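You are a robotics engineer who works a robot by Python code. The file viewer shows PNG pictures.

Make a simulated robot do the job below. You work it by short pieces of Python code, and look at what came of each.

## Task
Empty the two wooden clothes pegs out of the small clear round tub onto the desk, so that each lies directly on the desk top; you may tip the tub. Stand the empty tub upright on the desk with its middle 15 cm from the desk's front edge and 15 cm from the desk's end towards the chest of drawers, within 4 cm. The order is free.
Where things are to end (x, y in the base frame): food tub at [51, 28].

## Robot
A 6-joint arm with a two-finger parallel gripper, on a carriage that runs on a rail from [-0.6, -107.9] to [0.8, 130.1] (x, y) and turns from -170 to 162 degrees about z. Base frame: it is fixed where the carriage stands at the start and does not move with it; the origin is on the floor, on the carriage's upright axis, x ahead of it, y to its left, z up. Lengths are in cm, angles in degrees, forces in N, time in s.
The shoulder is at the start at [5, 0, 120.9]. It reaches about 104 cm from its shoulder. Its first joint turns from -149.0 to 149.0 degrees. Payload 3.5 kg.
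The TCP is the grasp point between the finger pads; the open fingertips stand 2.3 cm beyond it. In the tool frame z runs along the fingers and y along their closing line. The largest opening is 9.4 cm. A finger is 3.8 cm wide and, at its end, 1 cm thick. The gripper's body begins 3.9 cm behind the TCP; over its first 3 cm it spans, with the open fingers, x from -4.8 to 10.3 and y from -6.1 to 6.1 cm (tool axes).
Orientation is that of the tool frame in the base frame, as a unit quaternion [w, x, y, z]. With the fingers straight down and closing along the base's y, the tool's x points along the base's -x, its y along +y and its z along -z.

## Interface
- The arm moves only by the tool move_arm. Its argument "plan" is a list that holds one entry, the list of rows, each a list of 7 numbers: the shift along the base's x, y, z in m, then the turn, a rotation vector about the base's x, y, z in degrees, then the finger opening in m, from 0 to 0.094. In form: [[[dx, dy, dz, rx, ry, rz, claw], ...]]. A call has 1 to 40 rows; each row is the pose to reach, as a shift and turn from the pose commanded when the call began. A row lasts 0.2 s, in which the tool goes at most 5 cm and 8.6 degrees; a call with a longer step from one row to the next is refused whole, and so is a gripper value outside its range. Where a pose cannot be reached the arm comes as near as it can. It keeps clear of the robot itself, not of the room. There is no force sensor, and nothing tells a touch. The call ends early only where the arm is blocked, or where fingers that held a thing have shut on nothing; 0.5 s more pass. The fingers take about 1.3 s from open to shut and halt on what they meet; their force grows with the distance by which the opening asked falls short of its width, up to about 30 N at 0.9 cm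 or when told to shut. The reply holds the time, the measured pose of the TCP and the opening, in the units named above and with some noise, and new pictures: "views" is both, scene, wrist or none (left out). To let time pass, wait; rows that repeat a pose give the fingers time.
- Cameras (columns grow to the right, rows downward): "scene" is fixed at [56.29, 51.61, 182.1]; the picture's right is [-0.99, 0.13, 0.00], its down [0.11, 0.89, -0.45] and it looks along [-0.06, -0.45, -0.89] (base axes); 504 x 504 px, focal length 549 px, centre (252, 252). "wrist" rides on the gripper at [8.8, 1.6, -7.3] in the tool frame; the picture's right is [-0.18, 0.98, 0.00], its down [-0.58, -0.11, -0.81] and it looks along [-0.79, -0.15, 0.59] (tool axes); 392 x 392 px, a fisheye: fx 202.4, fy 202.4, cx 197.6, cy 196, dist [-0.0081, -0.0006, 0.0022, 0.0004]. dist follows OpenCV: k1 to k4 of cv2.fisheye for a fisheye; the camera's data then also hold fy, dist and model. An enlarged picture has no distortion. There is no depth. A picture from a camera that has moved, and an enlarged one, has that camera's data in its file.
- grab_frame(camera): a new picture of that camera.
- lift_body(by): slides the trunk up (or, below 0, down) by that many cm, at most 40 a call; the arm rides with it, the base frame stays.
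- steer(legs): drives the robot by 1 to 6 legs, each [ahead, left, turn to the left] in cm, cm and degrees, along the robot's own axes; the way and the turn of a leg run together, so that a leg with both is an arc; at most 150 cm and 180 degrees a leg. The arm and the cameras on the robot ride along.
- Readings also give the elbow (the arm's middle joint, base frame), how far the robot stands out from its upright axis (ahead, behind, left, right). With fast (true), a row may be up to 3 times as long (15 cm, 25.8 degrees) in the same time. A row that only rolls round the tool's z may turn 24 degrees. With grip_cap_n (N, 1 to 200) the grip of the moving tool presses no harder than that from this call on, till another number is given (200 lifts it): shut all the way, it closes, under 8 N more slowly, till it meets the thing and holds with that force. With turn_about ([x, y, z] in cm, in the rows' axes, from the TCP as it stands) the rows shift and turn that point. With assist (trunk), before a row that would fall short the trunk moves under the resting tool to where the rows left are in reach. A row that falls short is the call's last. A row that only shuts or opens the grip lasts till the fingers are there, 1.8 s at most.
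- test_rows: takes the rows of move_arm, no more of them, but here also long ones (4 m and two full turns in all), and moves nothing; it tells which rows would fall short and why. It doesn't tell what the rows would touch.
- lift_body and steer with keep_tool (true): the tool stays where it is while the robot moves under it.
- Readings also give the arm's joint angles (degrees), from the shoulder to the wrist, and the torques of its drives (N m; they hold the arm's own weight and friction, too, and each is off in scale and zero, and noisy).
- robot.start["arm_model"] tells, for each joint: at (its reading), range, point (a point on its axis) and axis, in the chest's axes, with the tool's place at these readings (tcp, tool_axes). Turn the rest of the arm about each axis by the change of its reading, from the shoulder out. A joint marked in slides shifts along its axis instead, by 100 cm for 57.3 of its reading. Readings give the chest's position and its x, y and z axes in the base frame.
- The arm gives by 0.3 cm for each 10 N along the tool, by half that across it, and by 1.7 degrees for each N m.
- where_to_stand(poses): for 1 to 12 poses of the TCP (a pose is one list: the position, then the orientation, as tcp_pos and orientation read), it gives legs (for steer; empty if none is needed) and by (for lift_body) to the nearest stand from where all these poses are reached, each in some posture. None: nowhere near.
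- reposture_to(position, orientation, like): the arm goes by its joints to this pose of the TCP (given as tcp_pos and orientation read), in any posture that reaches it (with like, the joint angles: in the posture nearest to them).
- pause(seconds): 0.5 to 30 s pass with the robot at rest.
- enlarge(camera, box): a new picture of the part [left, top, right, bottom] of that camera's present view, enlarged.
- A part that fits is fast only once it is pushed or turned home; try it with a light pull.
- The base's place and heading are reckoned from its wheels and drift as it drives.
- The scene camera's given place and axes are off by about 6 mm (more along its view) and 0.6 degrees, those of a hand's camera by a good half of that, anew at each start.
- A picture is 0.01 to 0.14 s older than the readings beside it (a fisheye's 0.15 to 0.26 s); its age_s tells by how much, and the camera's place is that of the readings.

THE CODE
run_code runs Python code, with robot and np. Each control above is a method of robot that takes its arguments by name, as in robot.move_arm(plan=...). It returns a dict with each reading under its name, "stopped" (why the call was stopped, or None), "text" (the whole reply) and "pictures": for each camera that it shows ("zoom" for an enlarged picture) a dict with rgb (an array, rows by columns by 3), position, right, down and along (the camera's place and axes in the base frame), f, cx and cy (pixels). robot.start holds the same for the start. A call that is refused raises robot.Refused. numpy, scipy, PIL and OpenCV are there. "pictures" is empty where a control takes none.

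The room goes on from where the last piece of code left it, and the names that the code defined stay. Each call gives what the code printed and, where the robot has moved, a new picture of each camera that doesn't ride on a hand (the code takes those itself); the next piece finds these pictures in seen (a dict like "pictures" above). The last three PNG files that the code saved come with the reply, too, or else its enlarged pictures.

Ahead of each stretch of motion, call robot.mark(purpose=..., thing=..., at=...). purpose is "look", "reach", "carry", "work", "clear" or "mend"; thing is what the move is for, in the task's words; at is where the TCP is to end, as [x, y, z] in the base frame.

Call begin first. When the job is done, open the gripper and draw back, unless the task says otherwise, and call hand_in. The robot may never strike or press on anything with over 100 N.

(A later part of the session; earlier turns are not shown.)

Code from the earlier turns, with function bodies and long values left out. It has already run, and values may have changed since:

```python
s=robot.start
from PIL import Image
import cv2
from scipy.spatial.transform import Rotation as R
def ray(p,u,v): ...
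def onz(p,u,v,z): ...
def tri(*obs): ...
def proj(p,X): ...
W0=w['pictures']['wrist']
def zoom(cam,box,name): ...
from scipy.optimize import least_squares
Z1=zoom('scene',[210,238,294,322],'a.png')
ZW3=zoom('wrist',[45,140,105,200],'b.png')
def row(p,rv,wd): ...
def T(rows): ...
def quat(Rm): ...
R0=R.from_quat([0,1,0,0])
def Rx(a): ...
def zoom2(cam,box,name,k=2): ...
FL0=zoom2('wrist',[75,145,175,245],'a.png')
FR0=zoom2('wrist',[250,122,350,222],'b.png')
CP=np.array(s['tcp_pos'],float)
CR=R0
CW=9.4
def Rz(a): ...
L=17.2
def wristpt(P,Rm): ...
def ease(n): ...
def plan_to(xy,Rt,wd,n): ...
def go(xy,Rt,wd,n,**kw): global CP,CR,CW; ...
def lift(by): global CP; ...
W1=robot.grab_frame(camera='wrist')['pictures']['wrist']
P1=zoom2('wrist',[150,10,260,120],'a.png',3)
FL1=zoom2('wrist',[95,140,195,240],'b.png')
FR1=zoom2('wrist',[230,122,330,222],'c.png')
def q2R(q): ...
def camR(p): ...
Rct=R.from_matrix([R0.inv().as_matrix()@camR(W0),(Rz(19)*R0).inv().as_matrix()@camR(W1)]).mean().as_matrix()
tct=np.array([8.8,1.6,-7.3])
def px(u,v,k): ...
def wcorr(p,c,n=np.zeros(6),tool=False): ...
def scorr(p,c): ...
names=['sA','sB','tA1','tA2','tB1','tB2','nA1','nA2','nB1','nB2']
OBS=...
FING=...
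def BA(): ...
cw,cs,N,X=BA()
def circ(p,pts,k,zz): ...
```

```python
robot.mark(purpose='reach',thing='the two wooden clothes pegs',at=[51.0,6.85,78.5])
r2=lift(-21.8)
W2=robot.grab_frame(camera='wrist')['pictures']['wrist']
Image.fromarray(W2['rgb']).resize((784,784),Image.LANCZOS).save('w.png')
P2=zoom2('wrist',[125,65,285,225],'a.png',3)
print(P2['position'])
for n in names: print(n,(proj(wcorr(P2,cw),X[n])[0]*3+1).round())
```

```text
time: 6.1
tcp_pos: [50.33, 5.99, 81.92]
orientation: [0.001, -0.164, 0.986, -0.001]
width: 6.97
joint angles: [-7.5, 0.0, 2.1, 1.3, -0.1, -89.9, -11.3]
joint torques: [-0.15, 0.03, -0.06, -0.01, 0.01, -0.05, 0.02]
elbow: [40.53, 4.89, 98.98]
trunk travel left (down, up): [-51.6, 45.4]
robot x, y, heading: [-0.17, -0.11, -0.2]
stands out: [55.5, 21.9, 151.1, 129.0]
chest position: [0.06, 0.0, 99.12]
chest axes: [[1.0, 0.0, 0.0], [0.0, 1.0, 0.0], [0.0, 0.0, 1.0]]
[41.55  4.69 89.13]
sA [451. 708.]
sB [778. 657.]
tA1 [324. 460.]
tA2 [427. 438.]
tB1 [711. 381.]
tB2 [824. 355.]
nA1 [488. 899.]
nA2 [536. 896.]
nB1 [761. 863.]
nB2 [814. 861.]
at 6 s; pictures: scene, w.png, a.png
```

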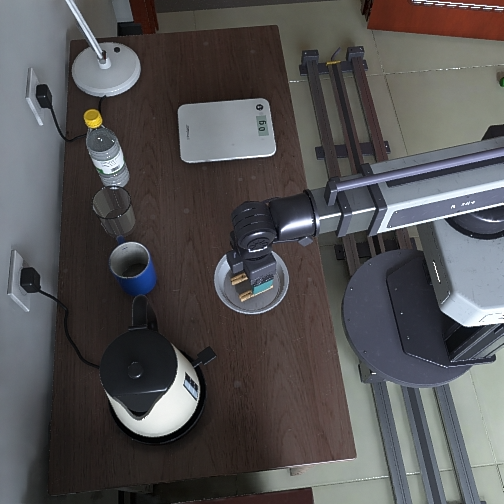

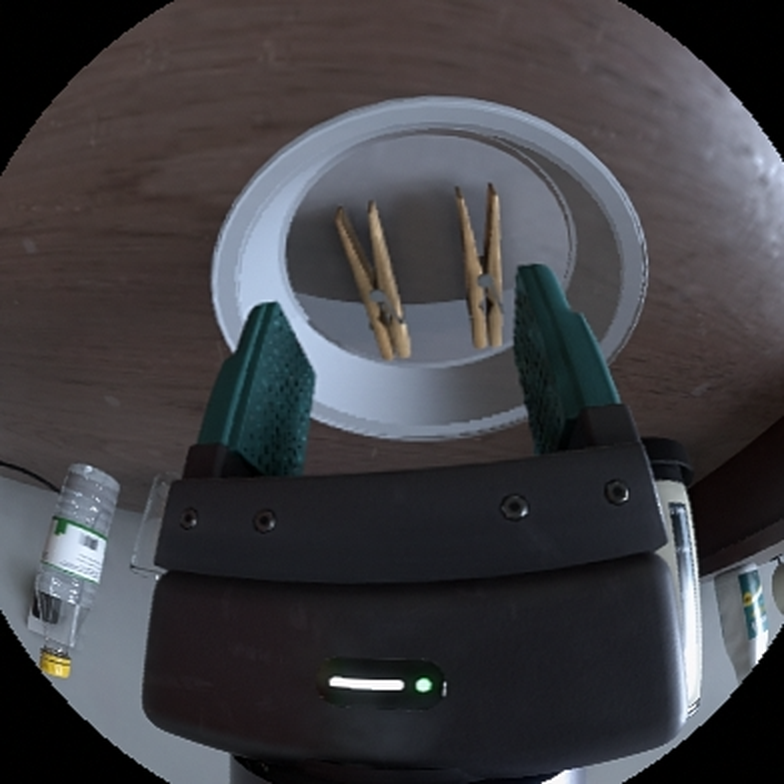

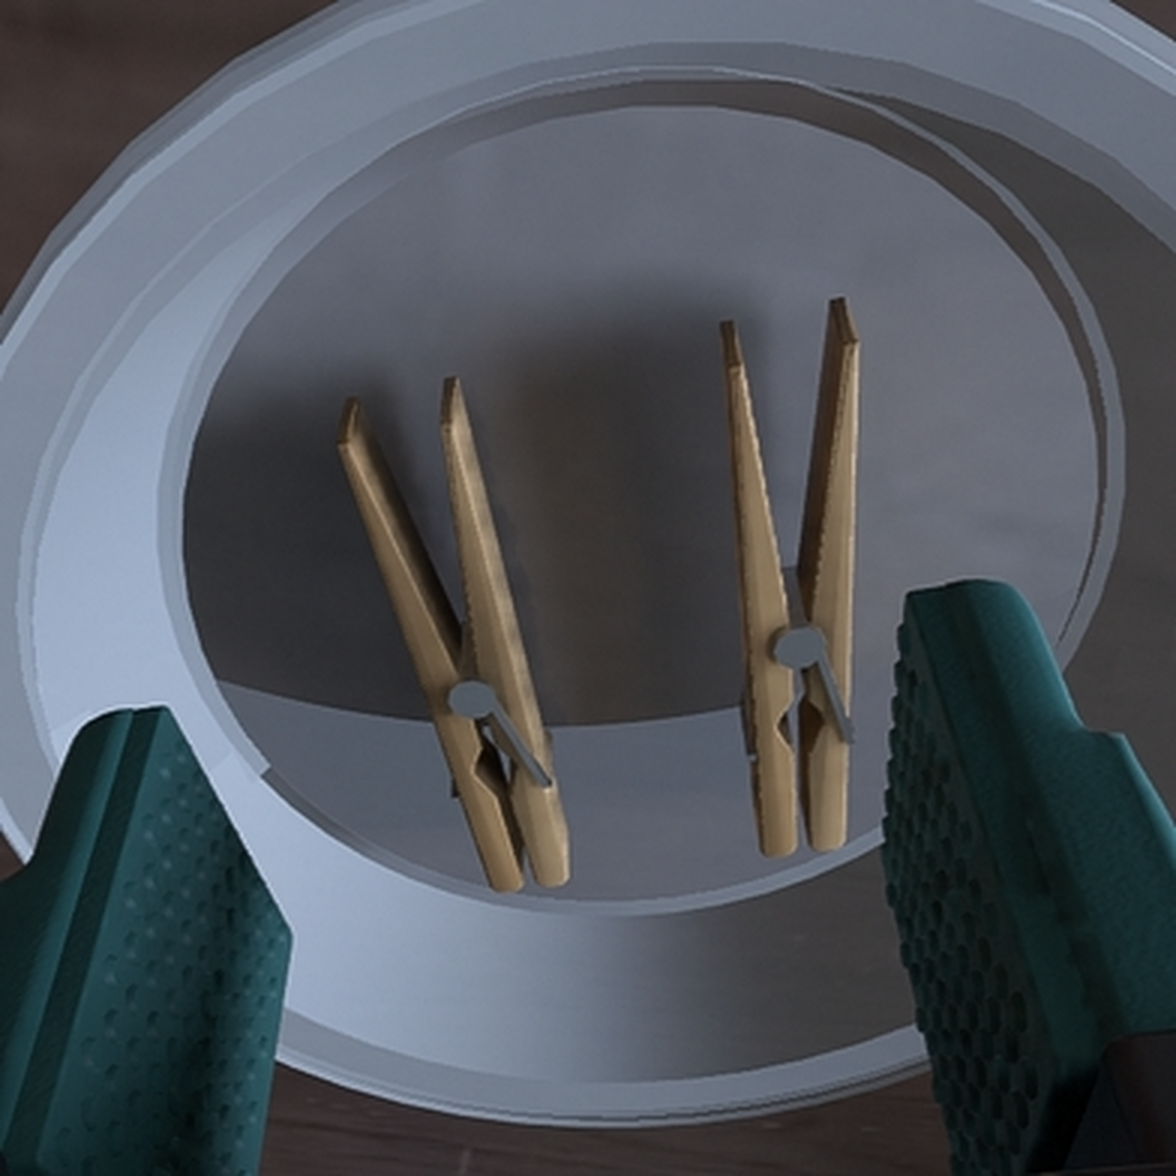

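```python
OBS.append(('w',2,P2,3,dict(zip(names,[(471,699),(798,647),(344,445),(447,423),(736,366),(852,341),(507,891),(554,886),(778,857),(828,850)]))))
names+=['bA2','bB2','bA1','bB1']
OBS[-1][4].update(bA2=(452,377),bB2=(837,298),bA1=(352,399),bB1=(727,322))
OBS[0][4].update(bA2=(499,482),bA1=(467,504),bB1=(587,420))
OBS[1][4].update(bA2=(470,544),bB2=(654,494),bA1=(423,558),bB1=(603,509))
OBS[2][4].update(bA2=(648,401),bB2=(754,591))
cw,cs,N,X=BA();print(N.round(2))
for zz in (78.5,79,79.5):
    print(zz,circ(wcorr(P1,cw,N[1]),[(226,700),(575,254),(912,660),(555,1093),(340,368),(790,350),(820,950),(320,975)],3,zz),
      circ(wcorr(W2,cw,N[2]),[(212,275),(435,96),(649,270),(420,440),(290,143),(580,143)],2,zz),
      circ(scorr(Z1,cs),[(50,505),(500,83),(945,505),(505,913)],2,zz))
for zz in (75.5,75.75,76,76.25):
    print(zz,circ(wcorr(P1,cw,N[1]),[(328,680),(575,384),(802,660),(565,972)],3,zz),circ(wcorr(P2,cw,N[2]),[(183,530),(680,105),(1098,480),(630,901),(270,770),(980,222)],3,zz))
pp=np.array([robot.grab_frame(camera='wrist')['pictures']['wrist']['position'] for i in range(4)]);print(pp)
print(pp.mean(0)-(Rz(19)*R0).apply(tct))
```

```text
cost 19.441493386870594 cw [-0.11 -0.3   0.5  -0.35  0.24 -0.05] [0.04 0.03 0.06 0.13 0.18 0.12] cs [-0.02 -0.53 -1.14  0.52  0.14  0.74] [1.8  2.28]
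sA [51.55  5.13 76.96] [0.08 0.06 0.11]
sB [50.18  8.93 76.99] [0.07 0.06 0.1 ]
tA1 [48.51  3.49 76.85] [0.07 0.06 0.12]
tA2 [48.13  4.53 76.85] [0.07 0.06 0.12]
tB1 [47.15  7.28 76.85] [0.07 0.06 0.11]
tB2 [46.77  8.32 76.84] [0.07 0.06 0.11]
nA1 [55.21  6.05 76.89] [0.08 0.07 0.11]
nA2 [54.95  6.73 76.94] [0.08 0.07 0.11]
nB1 [53.86  9.9  76.89] [0.08 0.07 0.11]
nB2 [53.61 10.57 76.92] [0.08 0.07 0.11]
bA2 [48.11  4.54 75.92] [0.07 0.06 0.12]
bB2 [46.74  8.32 75.97] [0.07 0.06 0.12]
bA1 [48.5   3.5  75.91] [0.08 0.07 0.13]
bB1 [47.14  7.29 75.94] [0.07 0.06 0.11]
[[-0.01  0.02 -0.01  0.03  0.02  0.01]
 [-0.02  0.03  0.01  0.05  0.02  0.01]
 [ 0.03 -0.05  0.01 -0.02 -0.02 -0.04]]
78.5 (array([51.14,  7.12,  7.64]), np.float64(0.05)) (array([51.37,  7.24,  7.87]), np.float64(0.04)) (array([51.02,  6.97,  7.6 ]), np.float64(0.04))
79 (array([50.99,  7.08,  7.52]), np.float64(0.05)) (array([50.9 ,  7.1 ,  7.48]), np.float64(0.04)) (array([51.04,  7.19,  7.57]), np.float64(0.04))
79.5 (array([50.84,  7.03,  7.4 ]), np.float64(0.05)) (array([50.43,  6.96,  7.09]), np.float64(0.04)) (array([51.07,  7.4 ,  7.53]), np.float64(0.04))
75.5 (array([51.12,  7.16,  5.72]), np.float64(0.01)) (array([51.19,  7.14,  5.75]), np.float64(0.07))
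75.75 (array([51.05,  7.14,  5.68]), np.float64(0.01)) (array([51.01,  7.09,  5.64]), np.float64(0.07))
76 (array([50.99,  7.12,  5.64]), np.float64(0.01)) (array([50.84,  7.04,  5.53]), np.float64(0.07))
76.25 (array([50.92,  7.1 ,  5.59]), np.float64(0.01)) (array([50.66,  6.98,  5.42]), np.float64(0.07))
[[41.55  4.69 89.13]
 [41.55  4.69 89.13]
 [41.55  4.69 89.13]
 [41.55  4.69 89.13]]
[50.39147251  6.04217004 81.83      ]
at 6 s; pictures: none, as the robot has not moved
```

```python
robot.mark(purpose='reach',thing='the two wooden clothes pegs',at=[51.1,7.1,78.45])
r=go(CP[:2]+[0.72,1.13],Rz(19.3)*R0,7.0,2)
r=lift(-3.45)
P3=zoom2('wrist',[120,95,290,265],'a.png',3)
print(P3['position'])
for n in names: print(n,(proj(wcorr(P3,cw),X[n])[0]*3+1).round())
```

```text
time: 7.1
tcp_pos: [51.14, 7.12, 81.96]
orientation: [0.0, -0.167, 0.986, -0.001]
width: 6.97
joint angles: [-8.9, 0.0, 2.3, 1.5, -0.1, -89.9, -10.5]
joint torques: [-0.04, 0.03, 0.09, -0.35, 0.03, -0.02, 0.01]
elbow: [41.23, 5.5, 99.15]
joints allow a turn about the tool's z of: [180.0, -160.0]
trunk travel left (down, up): [-51.6, 45.4]
robot x, y, heading: [-0.17, -0.11, -0.2]
stands out: [56.2, 21.8, 151.1, 129.0]
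chest position: [0.06, 0.0, 99.15]
chest axes: [[1.0, 0.0, 0.0], [0.0, 1.0, -0.0001], [0.0, 0.0001, 1.0]]
time: 8.3
tcp_pos: [51.08, 7.2, 78.76]
orientation: [-0.001, -0.168, 0.986, 0.0]
width: 6.97
joint angles: [-8.8, 0.0, 2.3, 1.5, 0.0, -90.0, -10.6]
joint torques: [0.12, 0.03, 0.67, 1.01, -0.05, 0.32, 0.01]
elbow: [41.09, 5.4, 95.75]
trunk travel left (down, up): [-48.4, 48.6]
robot x, y, heading: [-0.17, -0.11, -0.2]
stands out: [56.2, 21.9, 151.1, 129.0]
chest position: [-0.06, -0.15, 95.93]
chest axes: [[1.0, 0.0, 0.0006], [0.0, 1.0, 0.0001], [-0.0006, -0.0001, 1.0]]
stopped: the arm was blocked; the commanded pose is now the measured one
[42.32  5.79 85.82]
sA [350. 573.]
sB [750. 519.]
tA1 [158. 284.]
tA2 [288. 258.]
tB1 [657. 192.]
tB2 [807. 162.]
nA1 [413. 772.]
nA2 [468. 769.]
nB1 [736. 737.]
nB2 [796. 732.]
bA2 [303. 192.]
bB2 [793. 100.]
bA1 [178. 217.]
bB1 [651. 128.]
at 8 s; pictures: scene, a.png
```

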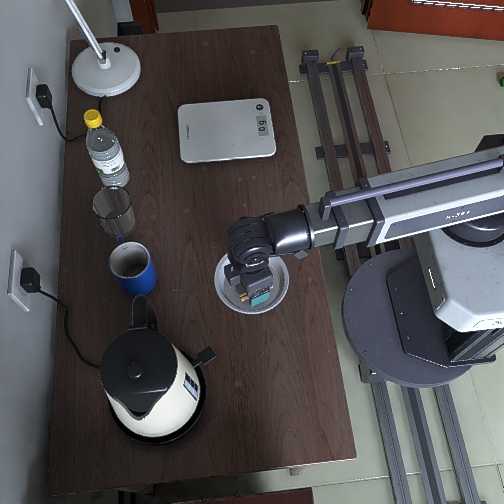

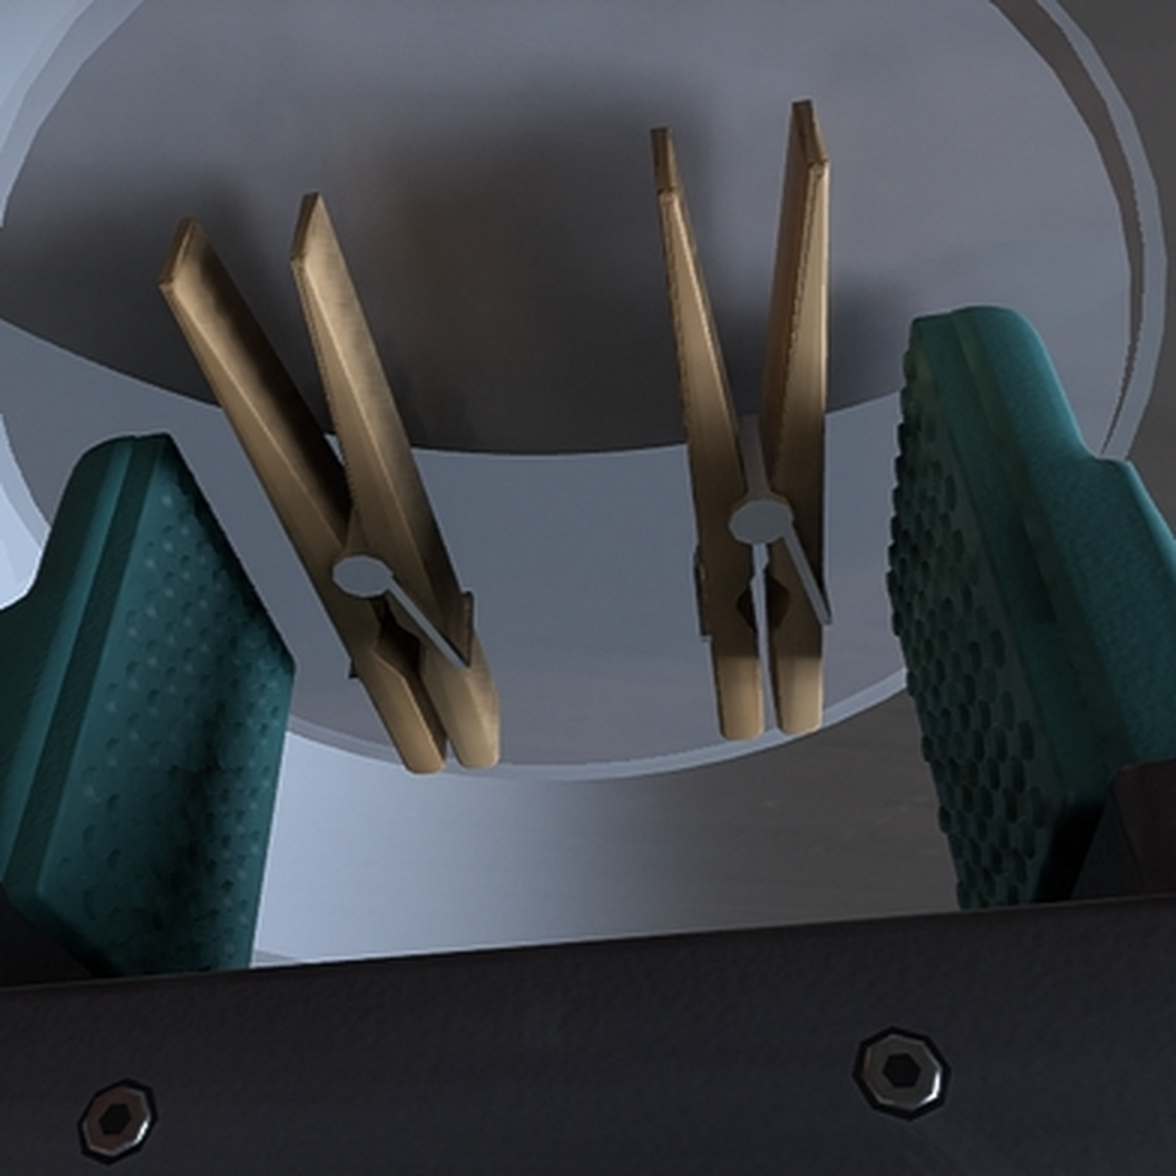

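```python
g=robot.grab_frame(camera='wrist');print(g['text'])
Image.fromarray(g['pictures']['wrist']['rgb']).resize((784,784),Image.LANCZOS).save('w.png')
Z3=zoom2('scene',[210,238,294,322],'a.png',2)
Rt=Rz(19.3)*R0;tp=np.array([51.1,7.17,78.74])
for tz in (1.8,2.3):
  print([ (proj(scorr(Z3,cs),tp+Rt.apply([sx*1.8,4.3,tz]))[0]*2).round() for sx in(-1,1)])
```

```text
taken
[array([508., 788.]), array([700., 701.])]
[array([508., 798.]), array([699., 712.])]
at 8 s; pictures: w.png, a.png
```

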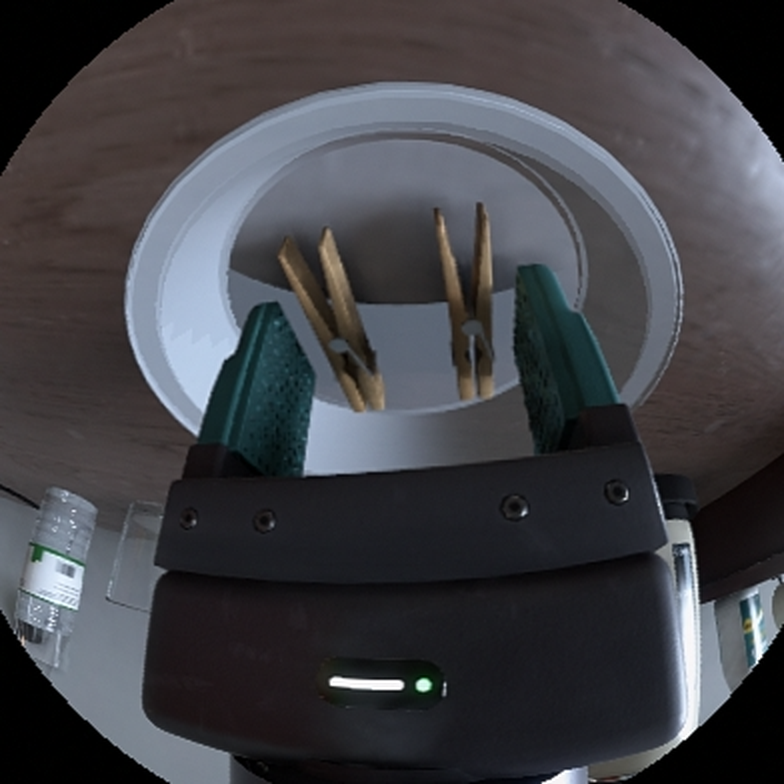

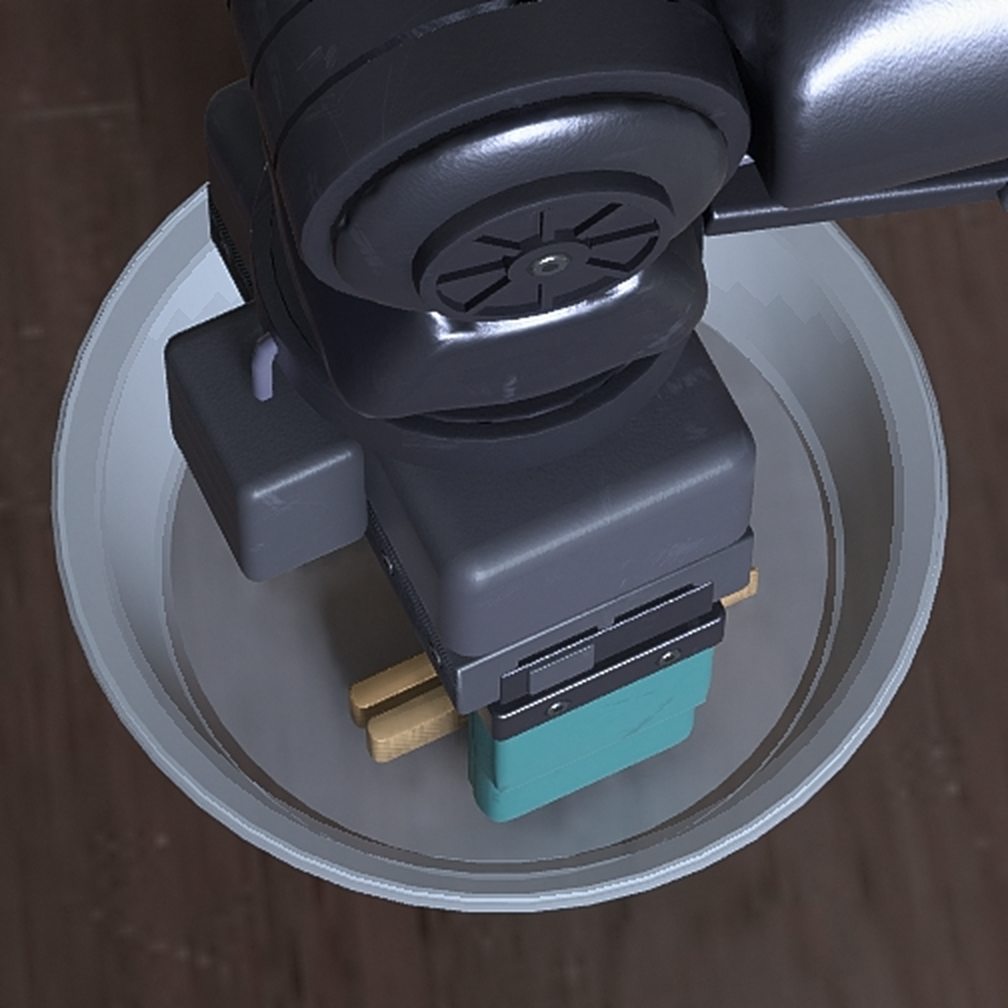

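```python
CP=np.array([51.11,7.16,78.74])
robot.mark(purpose='reach',thing='the two wooden clothes pegs',at=[51.1,7.2,78.95])
r=lift(0.22)
r=robot.move_arm(plan=[[[0,0,0,0,0,0,0.0]]],grip_cap_n=12);print(r['text']);CW=0
P4=zoom2('wrist',[120,95,290,265],'a.png',3)
```

```text
time: 8.9
tcp_pos: [51.14, 7.19, 79.04]
orientation: [0.0, -0.168, 0.986, -0.001]
width: 6.97
joint angles: [-8.8, 0.0, 2.3, 1.5, -0.1, -89.9, -10.5]
joint torques: [-0.42, 0.02, 0.11, 0.05, -0.09, 0.07, 0.05]
elbow: [41.29, 5.8, 96.02]
trunk travel left (down, up): [-48.6, 48.4]
robot x, y, heading: [-0.17, -0.11, -0.2]
stands out: [56.2, 21.9, 151.1, 129.0]
chest position: [0.05, 0.1, 95.92]
chest axes: [[1.0, 0.0, 0.0001], [0.0, 1.0, 0.0], [-0.0001, 0.0, 1.0]]
time: 14.1
tcp_pos: [51.14, 7.19, 79.04]
orientation: [0.0, -0.167, 0.986, -0.001]
width: 2.34
joint angles: [-8.8, 0.0, 2.3, 1.5, -0.1, -89.9, -10.5]
joint torques: [0.02, 0.05, 0.04, -0.16, 0.0, -0.03, 0.01]
elbow: [41.29, 5.8, 96.02]
joints allow a turn about the tool's z of: [180.0, -160.0]
trunk travel left (down, up): [-48.6, 48.4]
robot x, y, heading: [-0.17, -0.11, -0.2]
stands out: [56.2, 21.9, 151.1, 129.0]
chest position: [0.06, 0.1, 95.93]
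chest axes: [[1.0, 0.0, 0.0], [0.0, 1.0, 0.0], [0.0, 0.0, 1.0]]
at 15 s; pictures: scene, a.png
```

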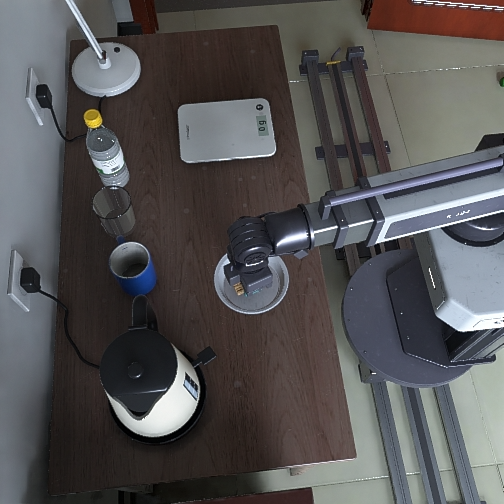

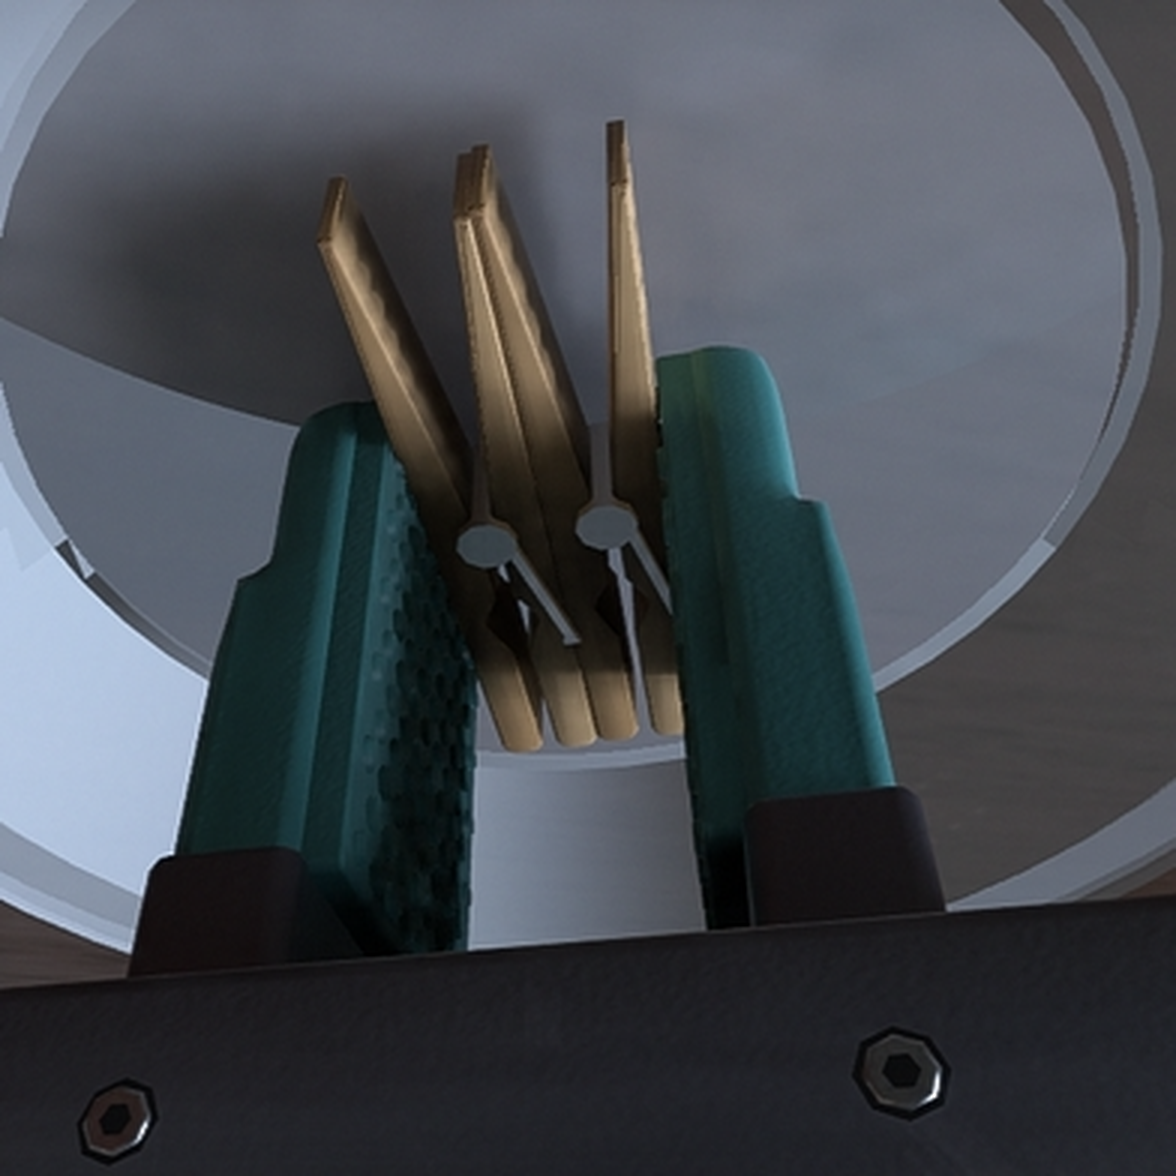

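```python
robot.mark(purpose='carry',thing='the two wooden clothes pegs',at=[51,-8.5,78.8])
r=lift(5.0)
W5=robot.grab_frame(camera='wrist')['pictures']['wrist']
if r['width']>2.1:
    r=go([51,-8.5],R0,0,6)
    W6=robot.grab_frame(camera='wrist')['pictures']['wrist']
    Image.fromarray(W6['rgb']).resize((784,784),Image.LANCZOS).save('w.png')
Image.fromarray(W5['rgb']).resize((784,784),Image.LANCZOS).save('a.png')
```

```text
time: 15.8
tcp_pos: [51.14, 7.22, 84.0]
orientation: [0.0, -0.167, 0.986, -0.001]
width: 2.34
joint angles: [-8.8, 0.0, 2.3, 1.5, -0.1, -89.9, -10.5]
joint torques: [0.11, 0.04, 0.05, 0.29, 0.0, 0.01, 0.01]
elbow: [41.5, 5.73, 101.05]
trunk travel left (down, up): [-53.6, 43.4]
robot x, y, heading: [-0.17, -0.11, -0.2]
stands out: [56.2, 21.9, 151.1, 129.0]
chest position: [0.02, -0.01, 101.13]
chest axes: [[1.0, 0.0, 0.0], [0.0, 1.0, 0.0], [0.0, 0.0, 1.0]]
time: 18.2
tcp_pos: [51.01, -8.57, 83.83]
orientation: [0.0, -0.001, 1.0, -0.002]
width: 2.34
joint angles: [10.4, 0.0, 2.3, 1.6, -0.2, -90.0, -10.4]
joint torques: [-0.36, 0.01, 0.13, -0.08, -0.07, 0.0, 0.04]
elbow: [41.14, -6.69, 101.2]
joints allow a turn about the tool's z of: [180.0, -160.0]
trunk travel left (down, up): [-53.6, 43.4]
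robot x, y, heading: [-0.17, -0.11, -0.2]
stands out: [55.8, 21.9, 151.1, 129.0]
chest position: [-0.07, -0.0, 101.03]
chest axes: [[1.0, 0.0, 0.0], [0.0, 1.0, 0.0], [0.0, 0.0, 1.0]]
at 19 s; pictures: scene, w.png, a.png
```

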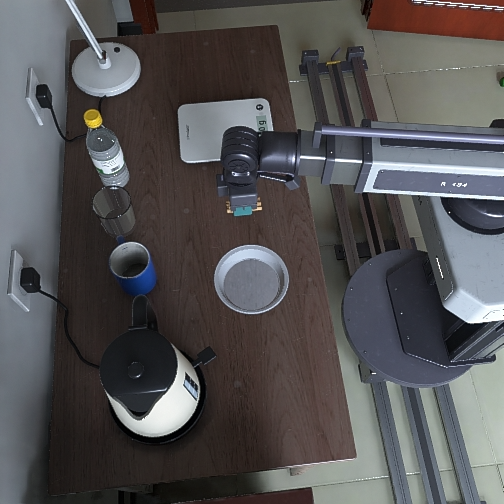

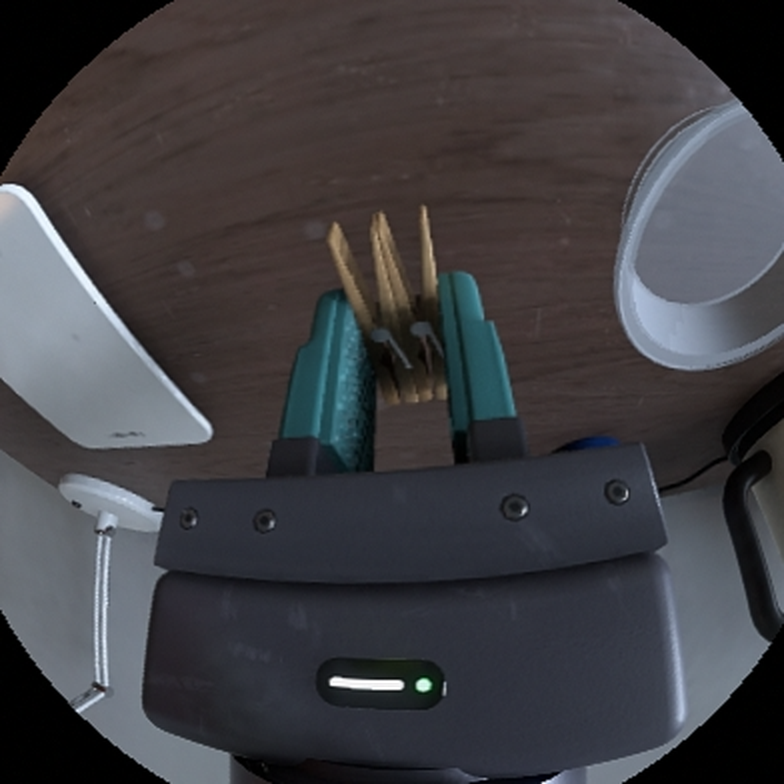

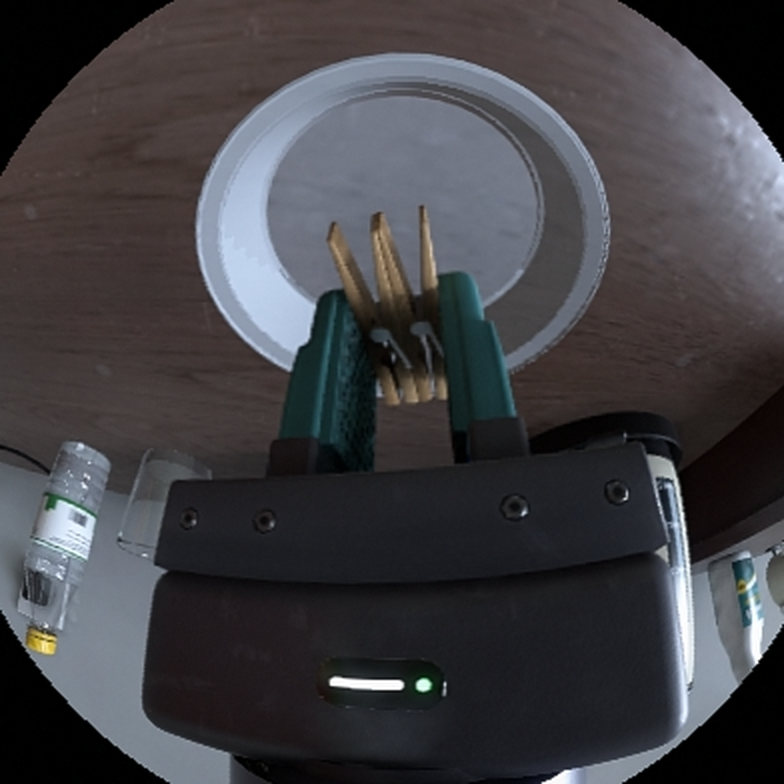

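```python
def ortho(p,zz,x0,x1,y0,y1,st=.08):
    xs,ys=np.meshgrid(np.arange(x0,x1,st),np.arange(y0,y1,st))
    uv=proj(p,np.c_[xs.ravel(),ys.ravel(),np.full(xs.size,zz)]).reshape(*xs.shape,2).astype(np.float32)
    g=cv2.remap(p['rgb'].astype(np.float32).mean(2),uv[...,0],uv[...,1],cv2.INTER_LINEAR)
    return cv2.GaussianBlur(g,(0,0),1.2)-cv2.GaussianBlur(g,(0,0),6)
for nm,A_,B_ in (('5-6',W5,W6),('2-6',W2,W6),('1-6',W1,W6)):
    out=[]
    for zz in np.arange(75,76.8,.1):
        a=ortho(wcorr(A_,cw),zz,41,49,-13,-3);b=ortho(wcorr(B_,cw),zz,41,49,-13,-3)
        out.append((round(float(np.corrcoef(a.ravel(),b.ravel())[0,1]),2),round(float(zz),1)))
    print(nm,sorted(out)[-4:])
print(W5['position'],W6['position'],P4['position'])
P6=zoom2('wrist',[290,50,390,190],'a.png',2)
```

```text
5-6 [(0.04, 75.0), (0.04, 75.1), (0.04, 75.2), (0.04, 75.3)]
2-6 [(0.07, 75.5), (0.07, 75.6), (0.07, 75.7), (0.07, 75.8)]
1-6 [(0.32, 75.4), (0.32, 75.5), (0.32, 75.6), (0.32, 75.7)]
[42.47  5.76 90.92] [42.21 -6.9  91.05] [42.37  5.76 86.07]
at 21 s; pictures: a.png
```

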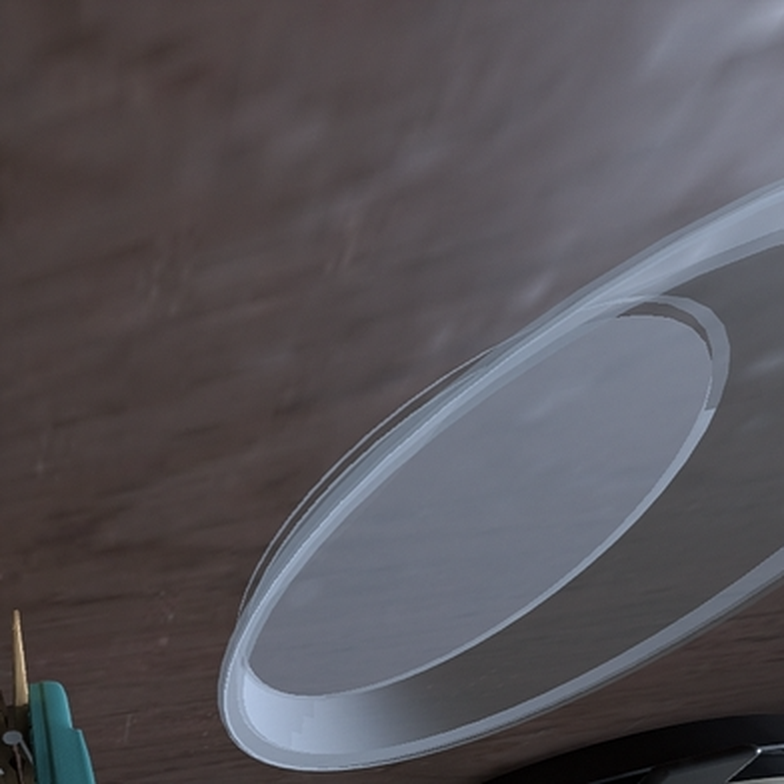

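```python
print(tri((wcorr(W6,cw),*px(315,231,2)),(wcorr(W5,cw),*px(29,211,2)),(wcorr(W2,cw),*px(28,245,2)),(wcorr(W1,cw),*px(174,216,2))))
print(tri((wcorr(W6,cw),*px(315,231,2)),(wcorr(W5,cw),*px(29,211,2))))
print(tri((wcorr(W6,cw),*px(315,231,2)),(wcorr(W2,cw),*px(28,245,2))))
for zz in (78.7,78.9,79.1):
    print(zz,circ(wcorr(W5,cw),[(196,230),(405,52),(610,220),(270,100),(540,98),(250,340),(560,335)],2,zz),circ(wcorr(P6,cw),[(219,700),(320,771),(500,730),(780,615),(780,183),(500,346)],2,zz))
    print(' inner',circ(wcorr(P1,cw,N[1]),[(271,690),(575,329),(866,660),(555,1055)],3,zz))
for zz in (75.5,75.7,75.9):
    print(zz,circ(wcorr(P1,cw,N[1]),[(320,680),(575,366),(814,660),(565,982)],3,zz),[np.hypot(*(onz(wcorr(P6,cw),*px(*q,2),zz)[:2]-[50.95,7.1])).round(2) for q in [(300,503),(400,404),(260,570)]])
```

```text
(array([ 52.43651484, -12.32803369,  76.54853053]), [np.float64(2.357546153388122), np.float64(2.5098277663206754), np.float64(2.5343059182142795), np.float64(7.395024292780227)])
(array([ 50.39963324, -12.2381414 ,  75.20950183]), [np.float64(0.07422043982980057), np.float64(0.07422043982979744)])
(array([ 50.29316844, -12.19525694,  75.36928888]), [np.float64(0.0936372205696944), np.float64(0.09363722056969398)])
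78.7 (array([51.07,  7.19,  7.5 ]), np.float64(0.1)) (array([51.09,  8.33,  8.21]), np.float64(0.61))
 inner (array([50.97,  7.1 ,  6.61]), np.float64(0.0))
78.9 (array([50.93,  7.16,  7.37]), np.float64(0.09)) (array([50.94,  8.07,  8.07]), np.float64(0.6))
 inner (array([50.91,  7.08,  6.57]), np.float64(0.0))
79.1 (array([50.79,  7.13,  7.24]), np.float64(0.09)) (array([50.79,  7.8 ,  7.93]), np.float64(0.59))
 inner (array([50.85,  7.07,  6.53]), np.float64(0.0))
75.5 (array([51.13,  7.2 ,  5.97]), np.float64(0.02)) [np.float64(5.62), np.float64(5.73), np.float64(5.45)]
75.7 (array([51.07,  7.19,  5.93]), np.float64(0.02)) [np.float64(5.77), np.float64(5.86), np.float64(5.59)]
75.9 (array([51.02,  7.17,  5.9 ]), np.float64(0.02)) [np.float64(5.92), np.float64(5.99), np.float64(5.72)]
at 21 s; pictures: none, as the robot has not moved
```

```python
robot.mark(purpose='carry',thing='the two wooden clothes pegs',at=[51,-8.5,78.7])
r=lift(-5.25)
robot.mark(purpose='clear',thing='the two wooden clothes pegs',at=[51,-8.5,83.2])
r=robot.move_arm(plan=[[[0,0,0,0,0,0,0.042]]]);print(r['text']);CW=4.2
r=lift(4.5)
W7=robot.grab_frame(camera='wrist')['pictures']['wrist']
Image.fromarray(W7['rgb']).resize((784,784),Image.LANCZOS).save('w.png')
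```

```text
time: 22.0
tcp_pos: [51.05, -8.52, 78.62]
orientation: [0.0, -0.001, 1.0, -0.002]
width: 2.34
joint angles: [10.5, 0.0, 2.3, 1.6, -0.2, -90.0, -10.5]
joint torques: [0.09, 0.07, -0.06, -0.03, 0.01, -0.05, 0.01]
elbow: [41.08, -6.48, 95.92]
trunk travel left (down, up): [-48.3, 48.7]
robot x, y, heading: [-0.17, -0.11, -0.2]
stands out: [55.8, 21.9, 151.1, 129.0]
chest position: [-0.05, 0.16, 95.73]
chest axes: [[1.0, 0.0, 0.0], [0.0, 1.0, 0.0], [0.0, 0.0, 1.0]]
time: 22.9
tcp_pos: [51.07, -8.48, 78.59]
orientation: [0.0, -0.001, 1.0, -0.002]
width: 4.13
joint angles: [10.5, 0.0, 2.3, 1.6, -0.2, -90.0, -10.5]
joint torques: [-0.06, 0.06, 0.06, -0.13, -0.02, -0.02, 0.03]
elbow: [41.08, -6.48, 95.92]
joints allow a turn about the tool's z of: [180.0, -160.0]
trunk travel left (down, up): [-48.3, 48.7]
robot x, y, heading: [-0.17, -0.11, -0.2]
stands out: [55.8, 21.9, 151.1, 129.0]
chest position: [0.02, 0.08, 95.85]
chest axes: [[1.0, 0.0, 0.0], [0.0, 1.0, 0.0], [0.0, 0.0, 1.0]]
time: 24.1
tcp_pos: [51.06, -8.52, 83.37]
orientation: [0.0, -0.001, 1.0, -0.002]
width: 4.13
joint angles: [10.5, 0.0, 2.3, 1.6, -0.2, -90.0, -10.5]
joint torques: [-0.02, 0.03, 0.13, -0.03, -0.01, -0.02, 0.01]
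elbow: [41.24, -6.64, 100.43]
trunk travel left (down, up): [-52.8, 44.2]
robot x, y, heading: [-0.17, -0.11, -0.2]
stands out: [55.8, 21.9, 151.1, 129.0]
chest position: [-0.09, 0.05, 100.42]
chest axes: [[1.0, 0.0, 0.0], [0.0, 1.0, 0.0], [0.0, 0.0, 1.0]]
at 24 s; pictures: scene, w.png
```

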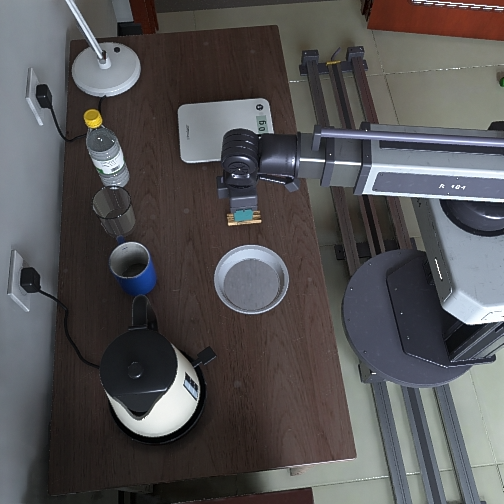

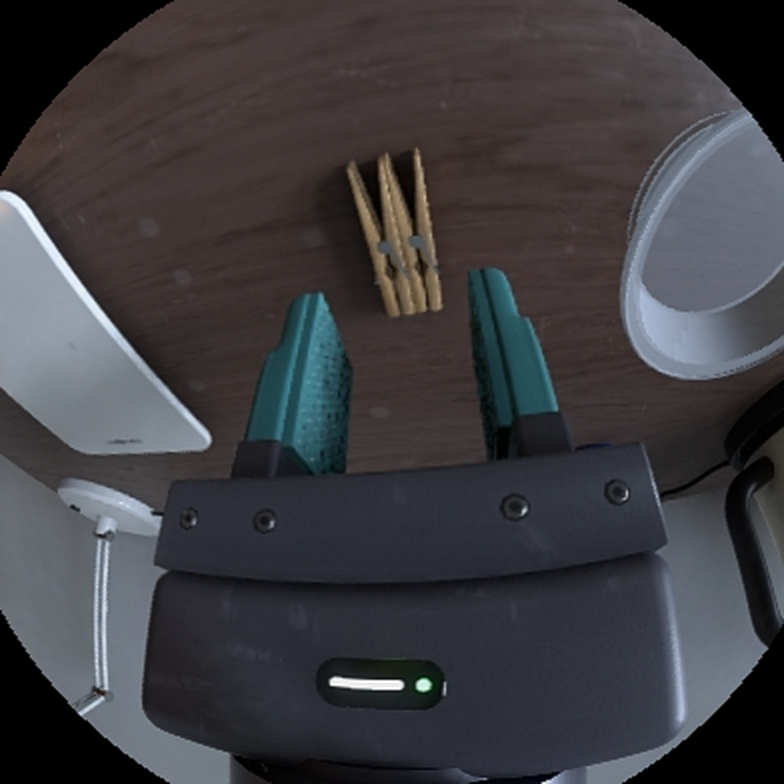

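```python
P7=zoom2('wrist',[145,65,245,165],'b.png',2)
robot.mark(purpose='reach',thing='the small clear round tub',at=[50.95,0.2,79.7])
r=go([50.95,0.2],Rx(18)*R0,4.2,4)
P8=zoom2('wrist',[130,70,310,250],'a.png',3)
print(CP)
W8=robot.grab_frame(camera='wrist')['pictures']['wrist']
im=cv2.resize(W8['rgb'],None,fx=3,fy=3,interpolation=cv2.INTER_CUBIC)
a=np.radians(np.arange(0,360,10))
for rr,zz in((7.5,78.9),(5.65,75.9)):
    for uv in proj(wcorr(W8,cw),np.c_[50.95+rr*np.cos(a),7.13+rr*np.sin(a),0*a+zz]): cv2.circle(im,tuple(int(v) for v in uv*3+1),2,(255,0,0),-1)
Image.fromarray(im).save('w.png')
```

```text
time: 25.3
tcp_pos: [50.93, 0.17, 83.93]
orientation: [0.001, 0.0, 0.988, 0.154]
width: 4.13
joint angles: [6.2, 0.0, 2.2, 1.4, 17.6, -91.9, -5.9]
joint torques: [0.23, 0.04, 0.1, 0.15, 0.45, -0.12, 0.0]
elbow: [40.95, -3.95, 100.28]
joints allow a turn about the tool's z of: [170.0, -160.0]
trunk travel left (down, up): [-52.8, 44.2]
robot x, y, heading: [-0.17, -0.11, -0.2]
stands out: [55.8, 21.9, 151.1, 129.0]
chest position: [-0.09, 0.05, 100.41]
chest axes: [[1.0, 0.0, 0.0], [0.0, 1.0, 0.0], [0.0, 0.0, 1.0]]
[50.95        0.2        84.05182792]
at 25 s; pictures: scene, b.png, a.png, w.png
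```

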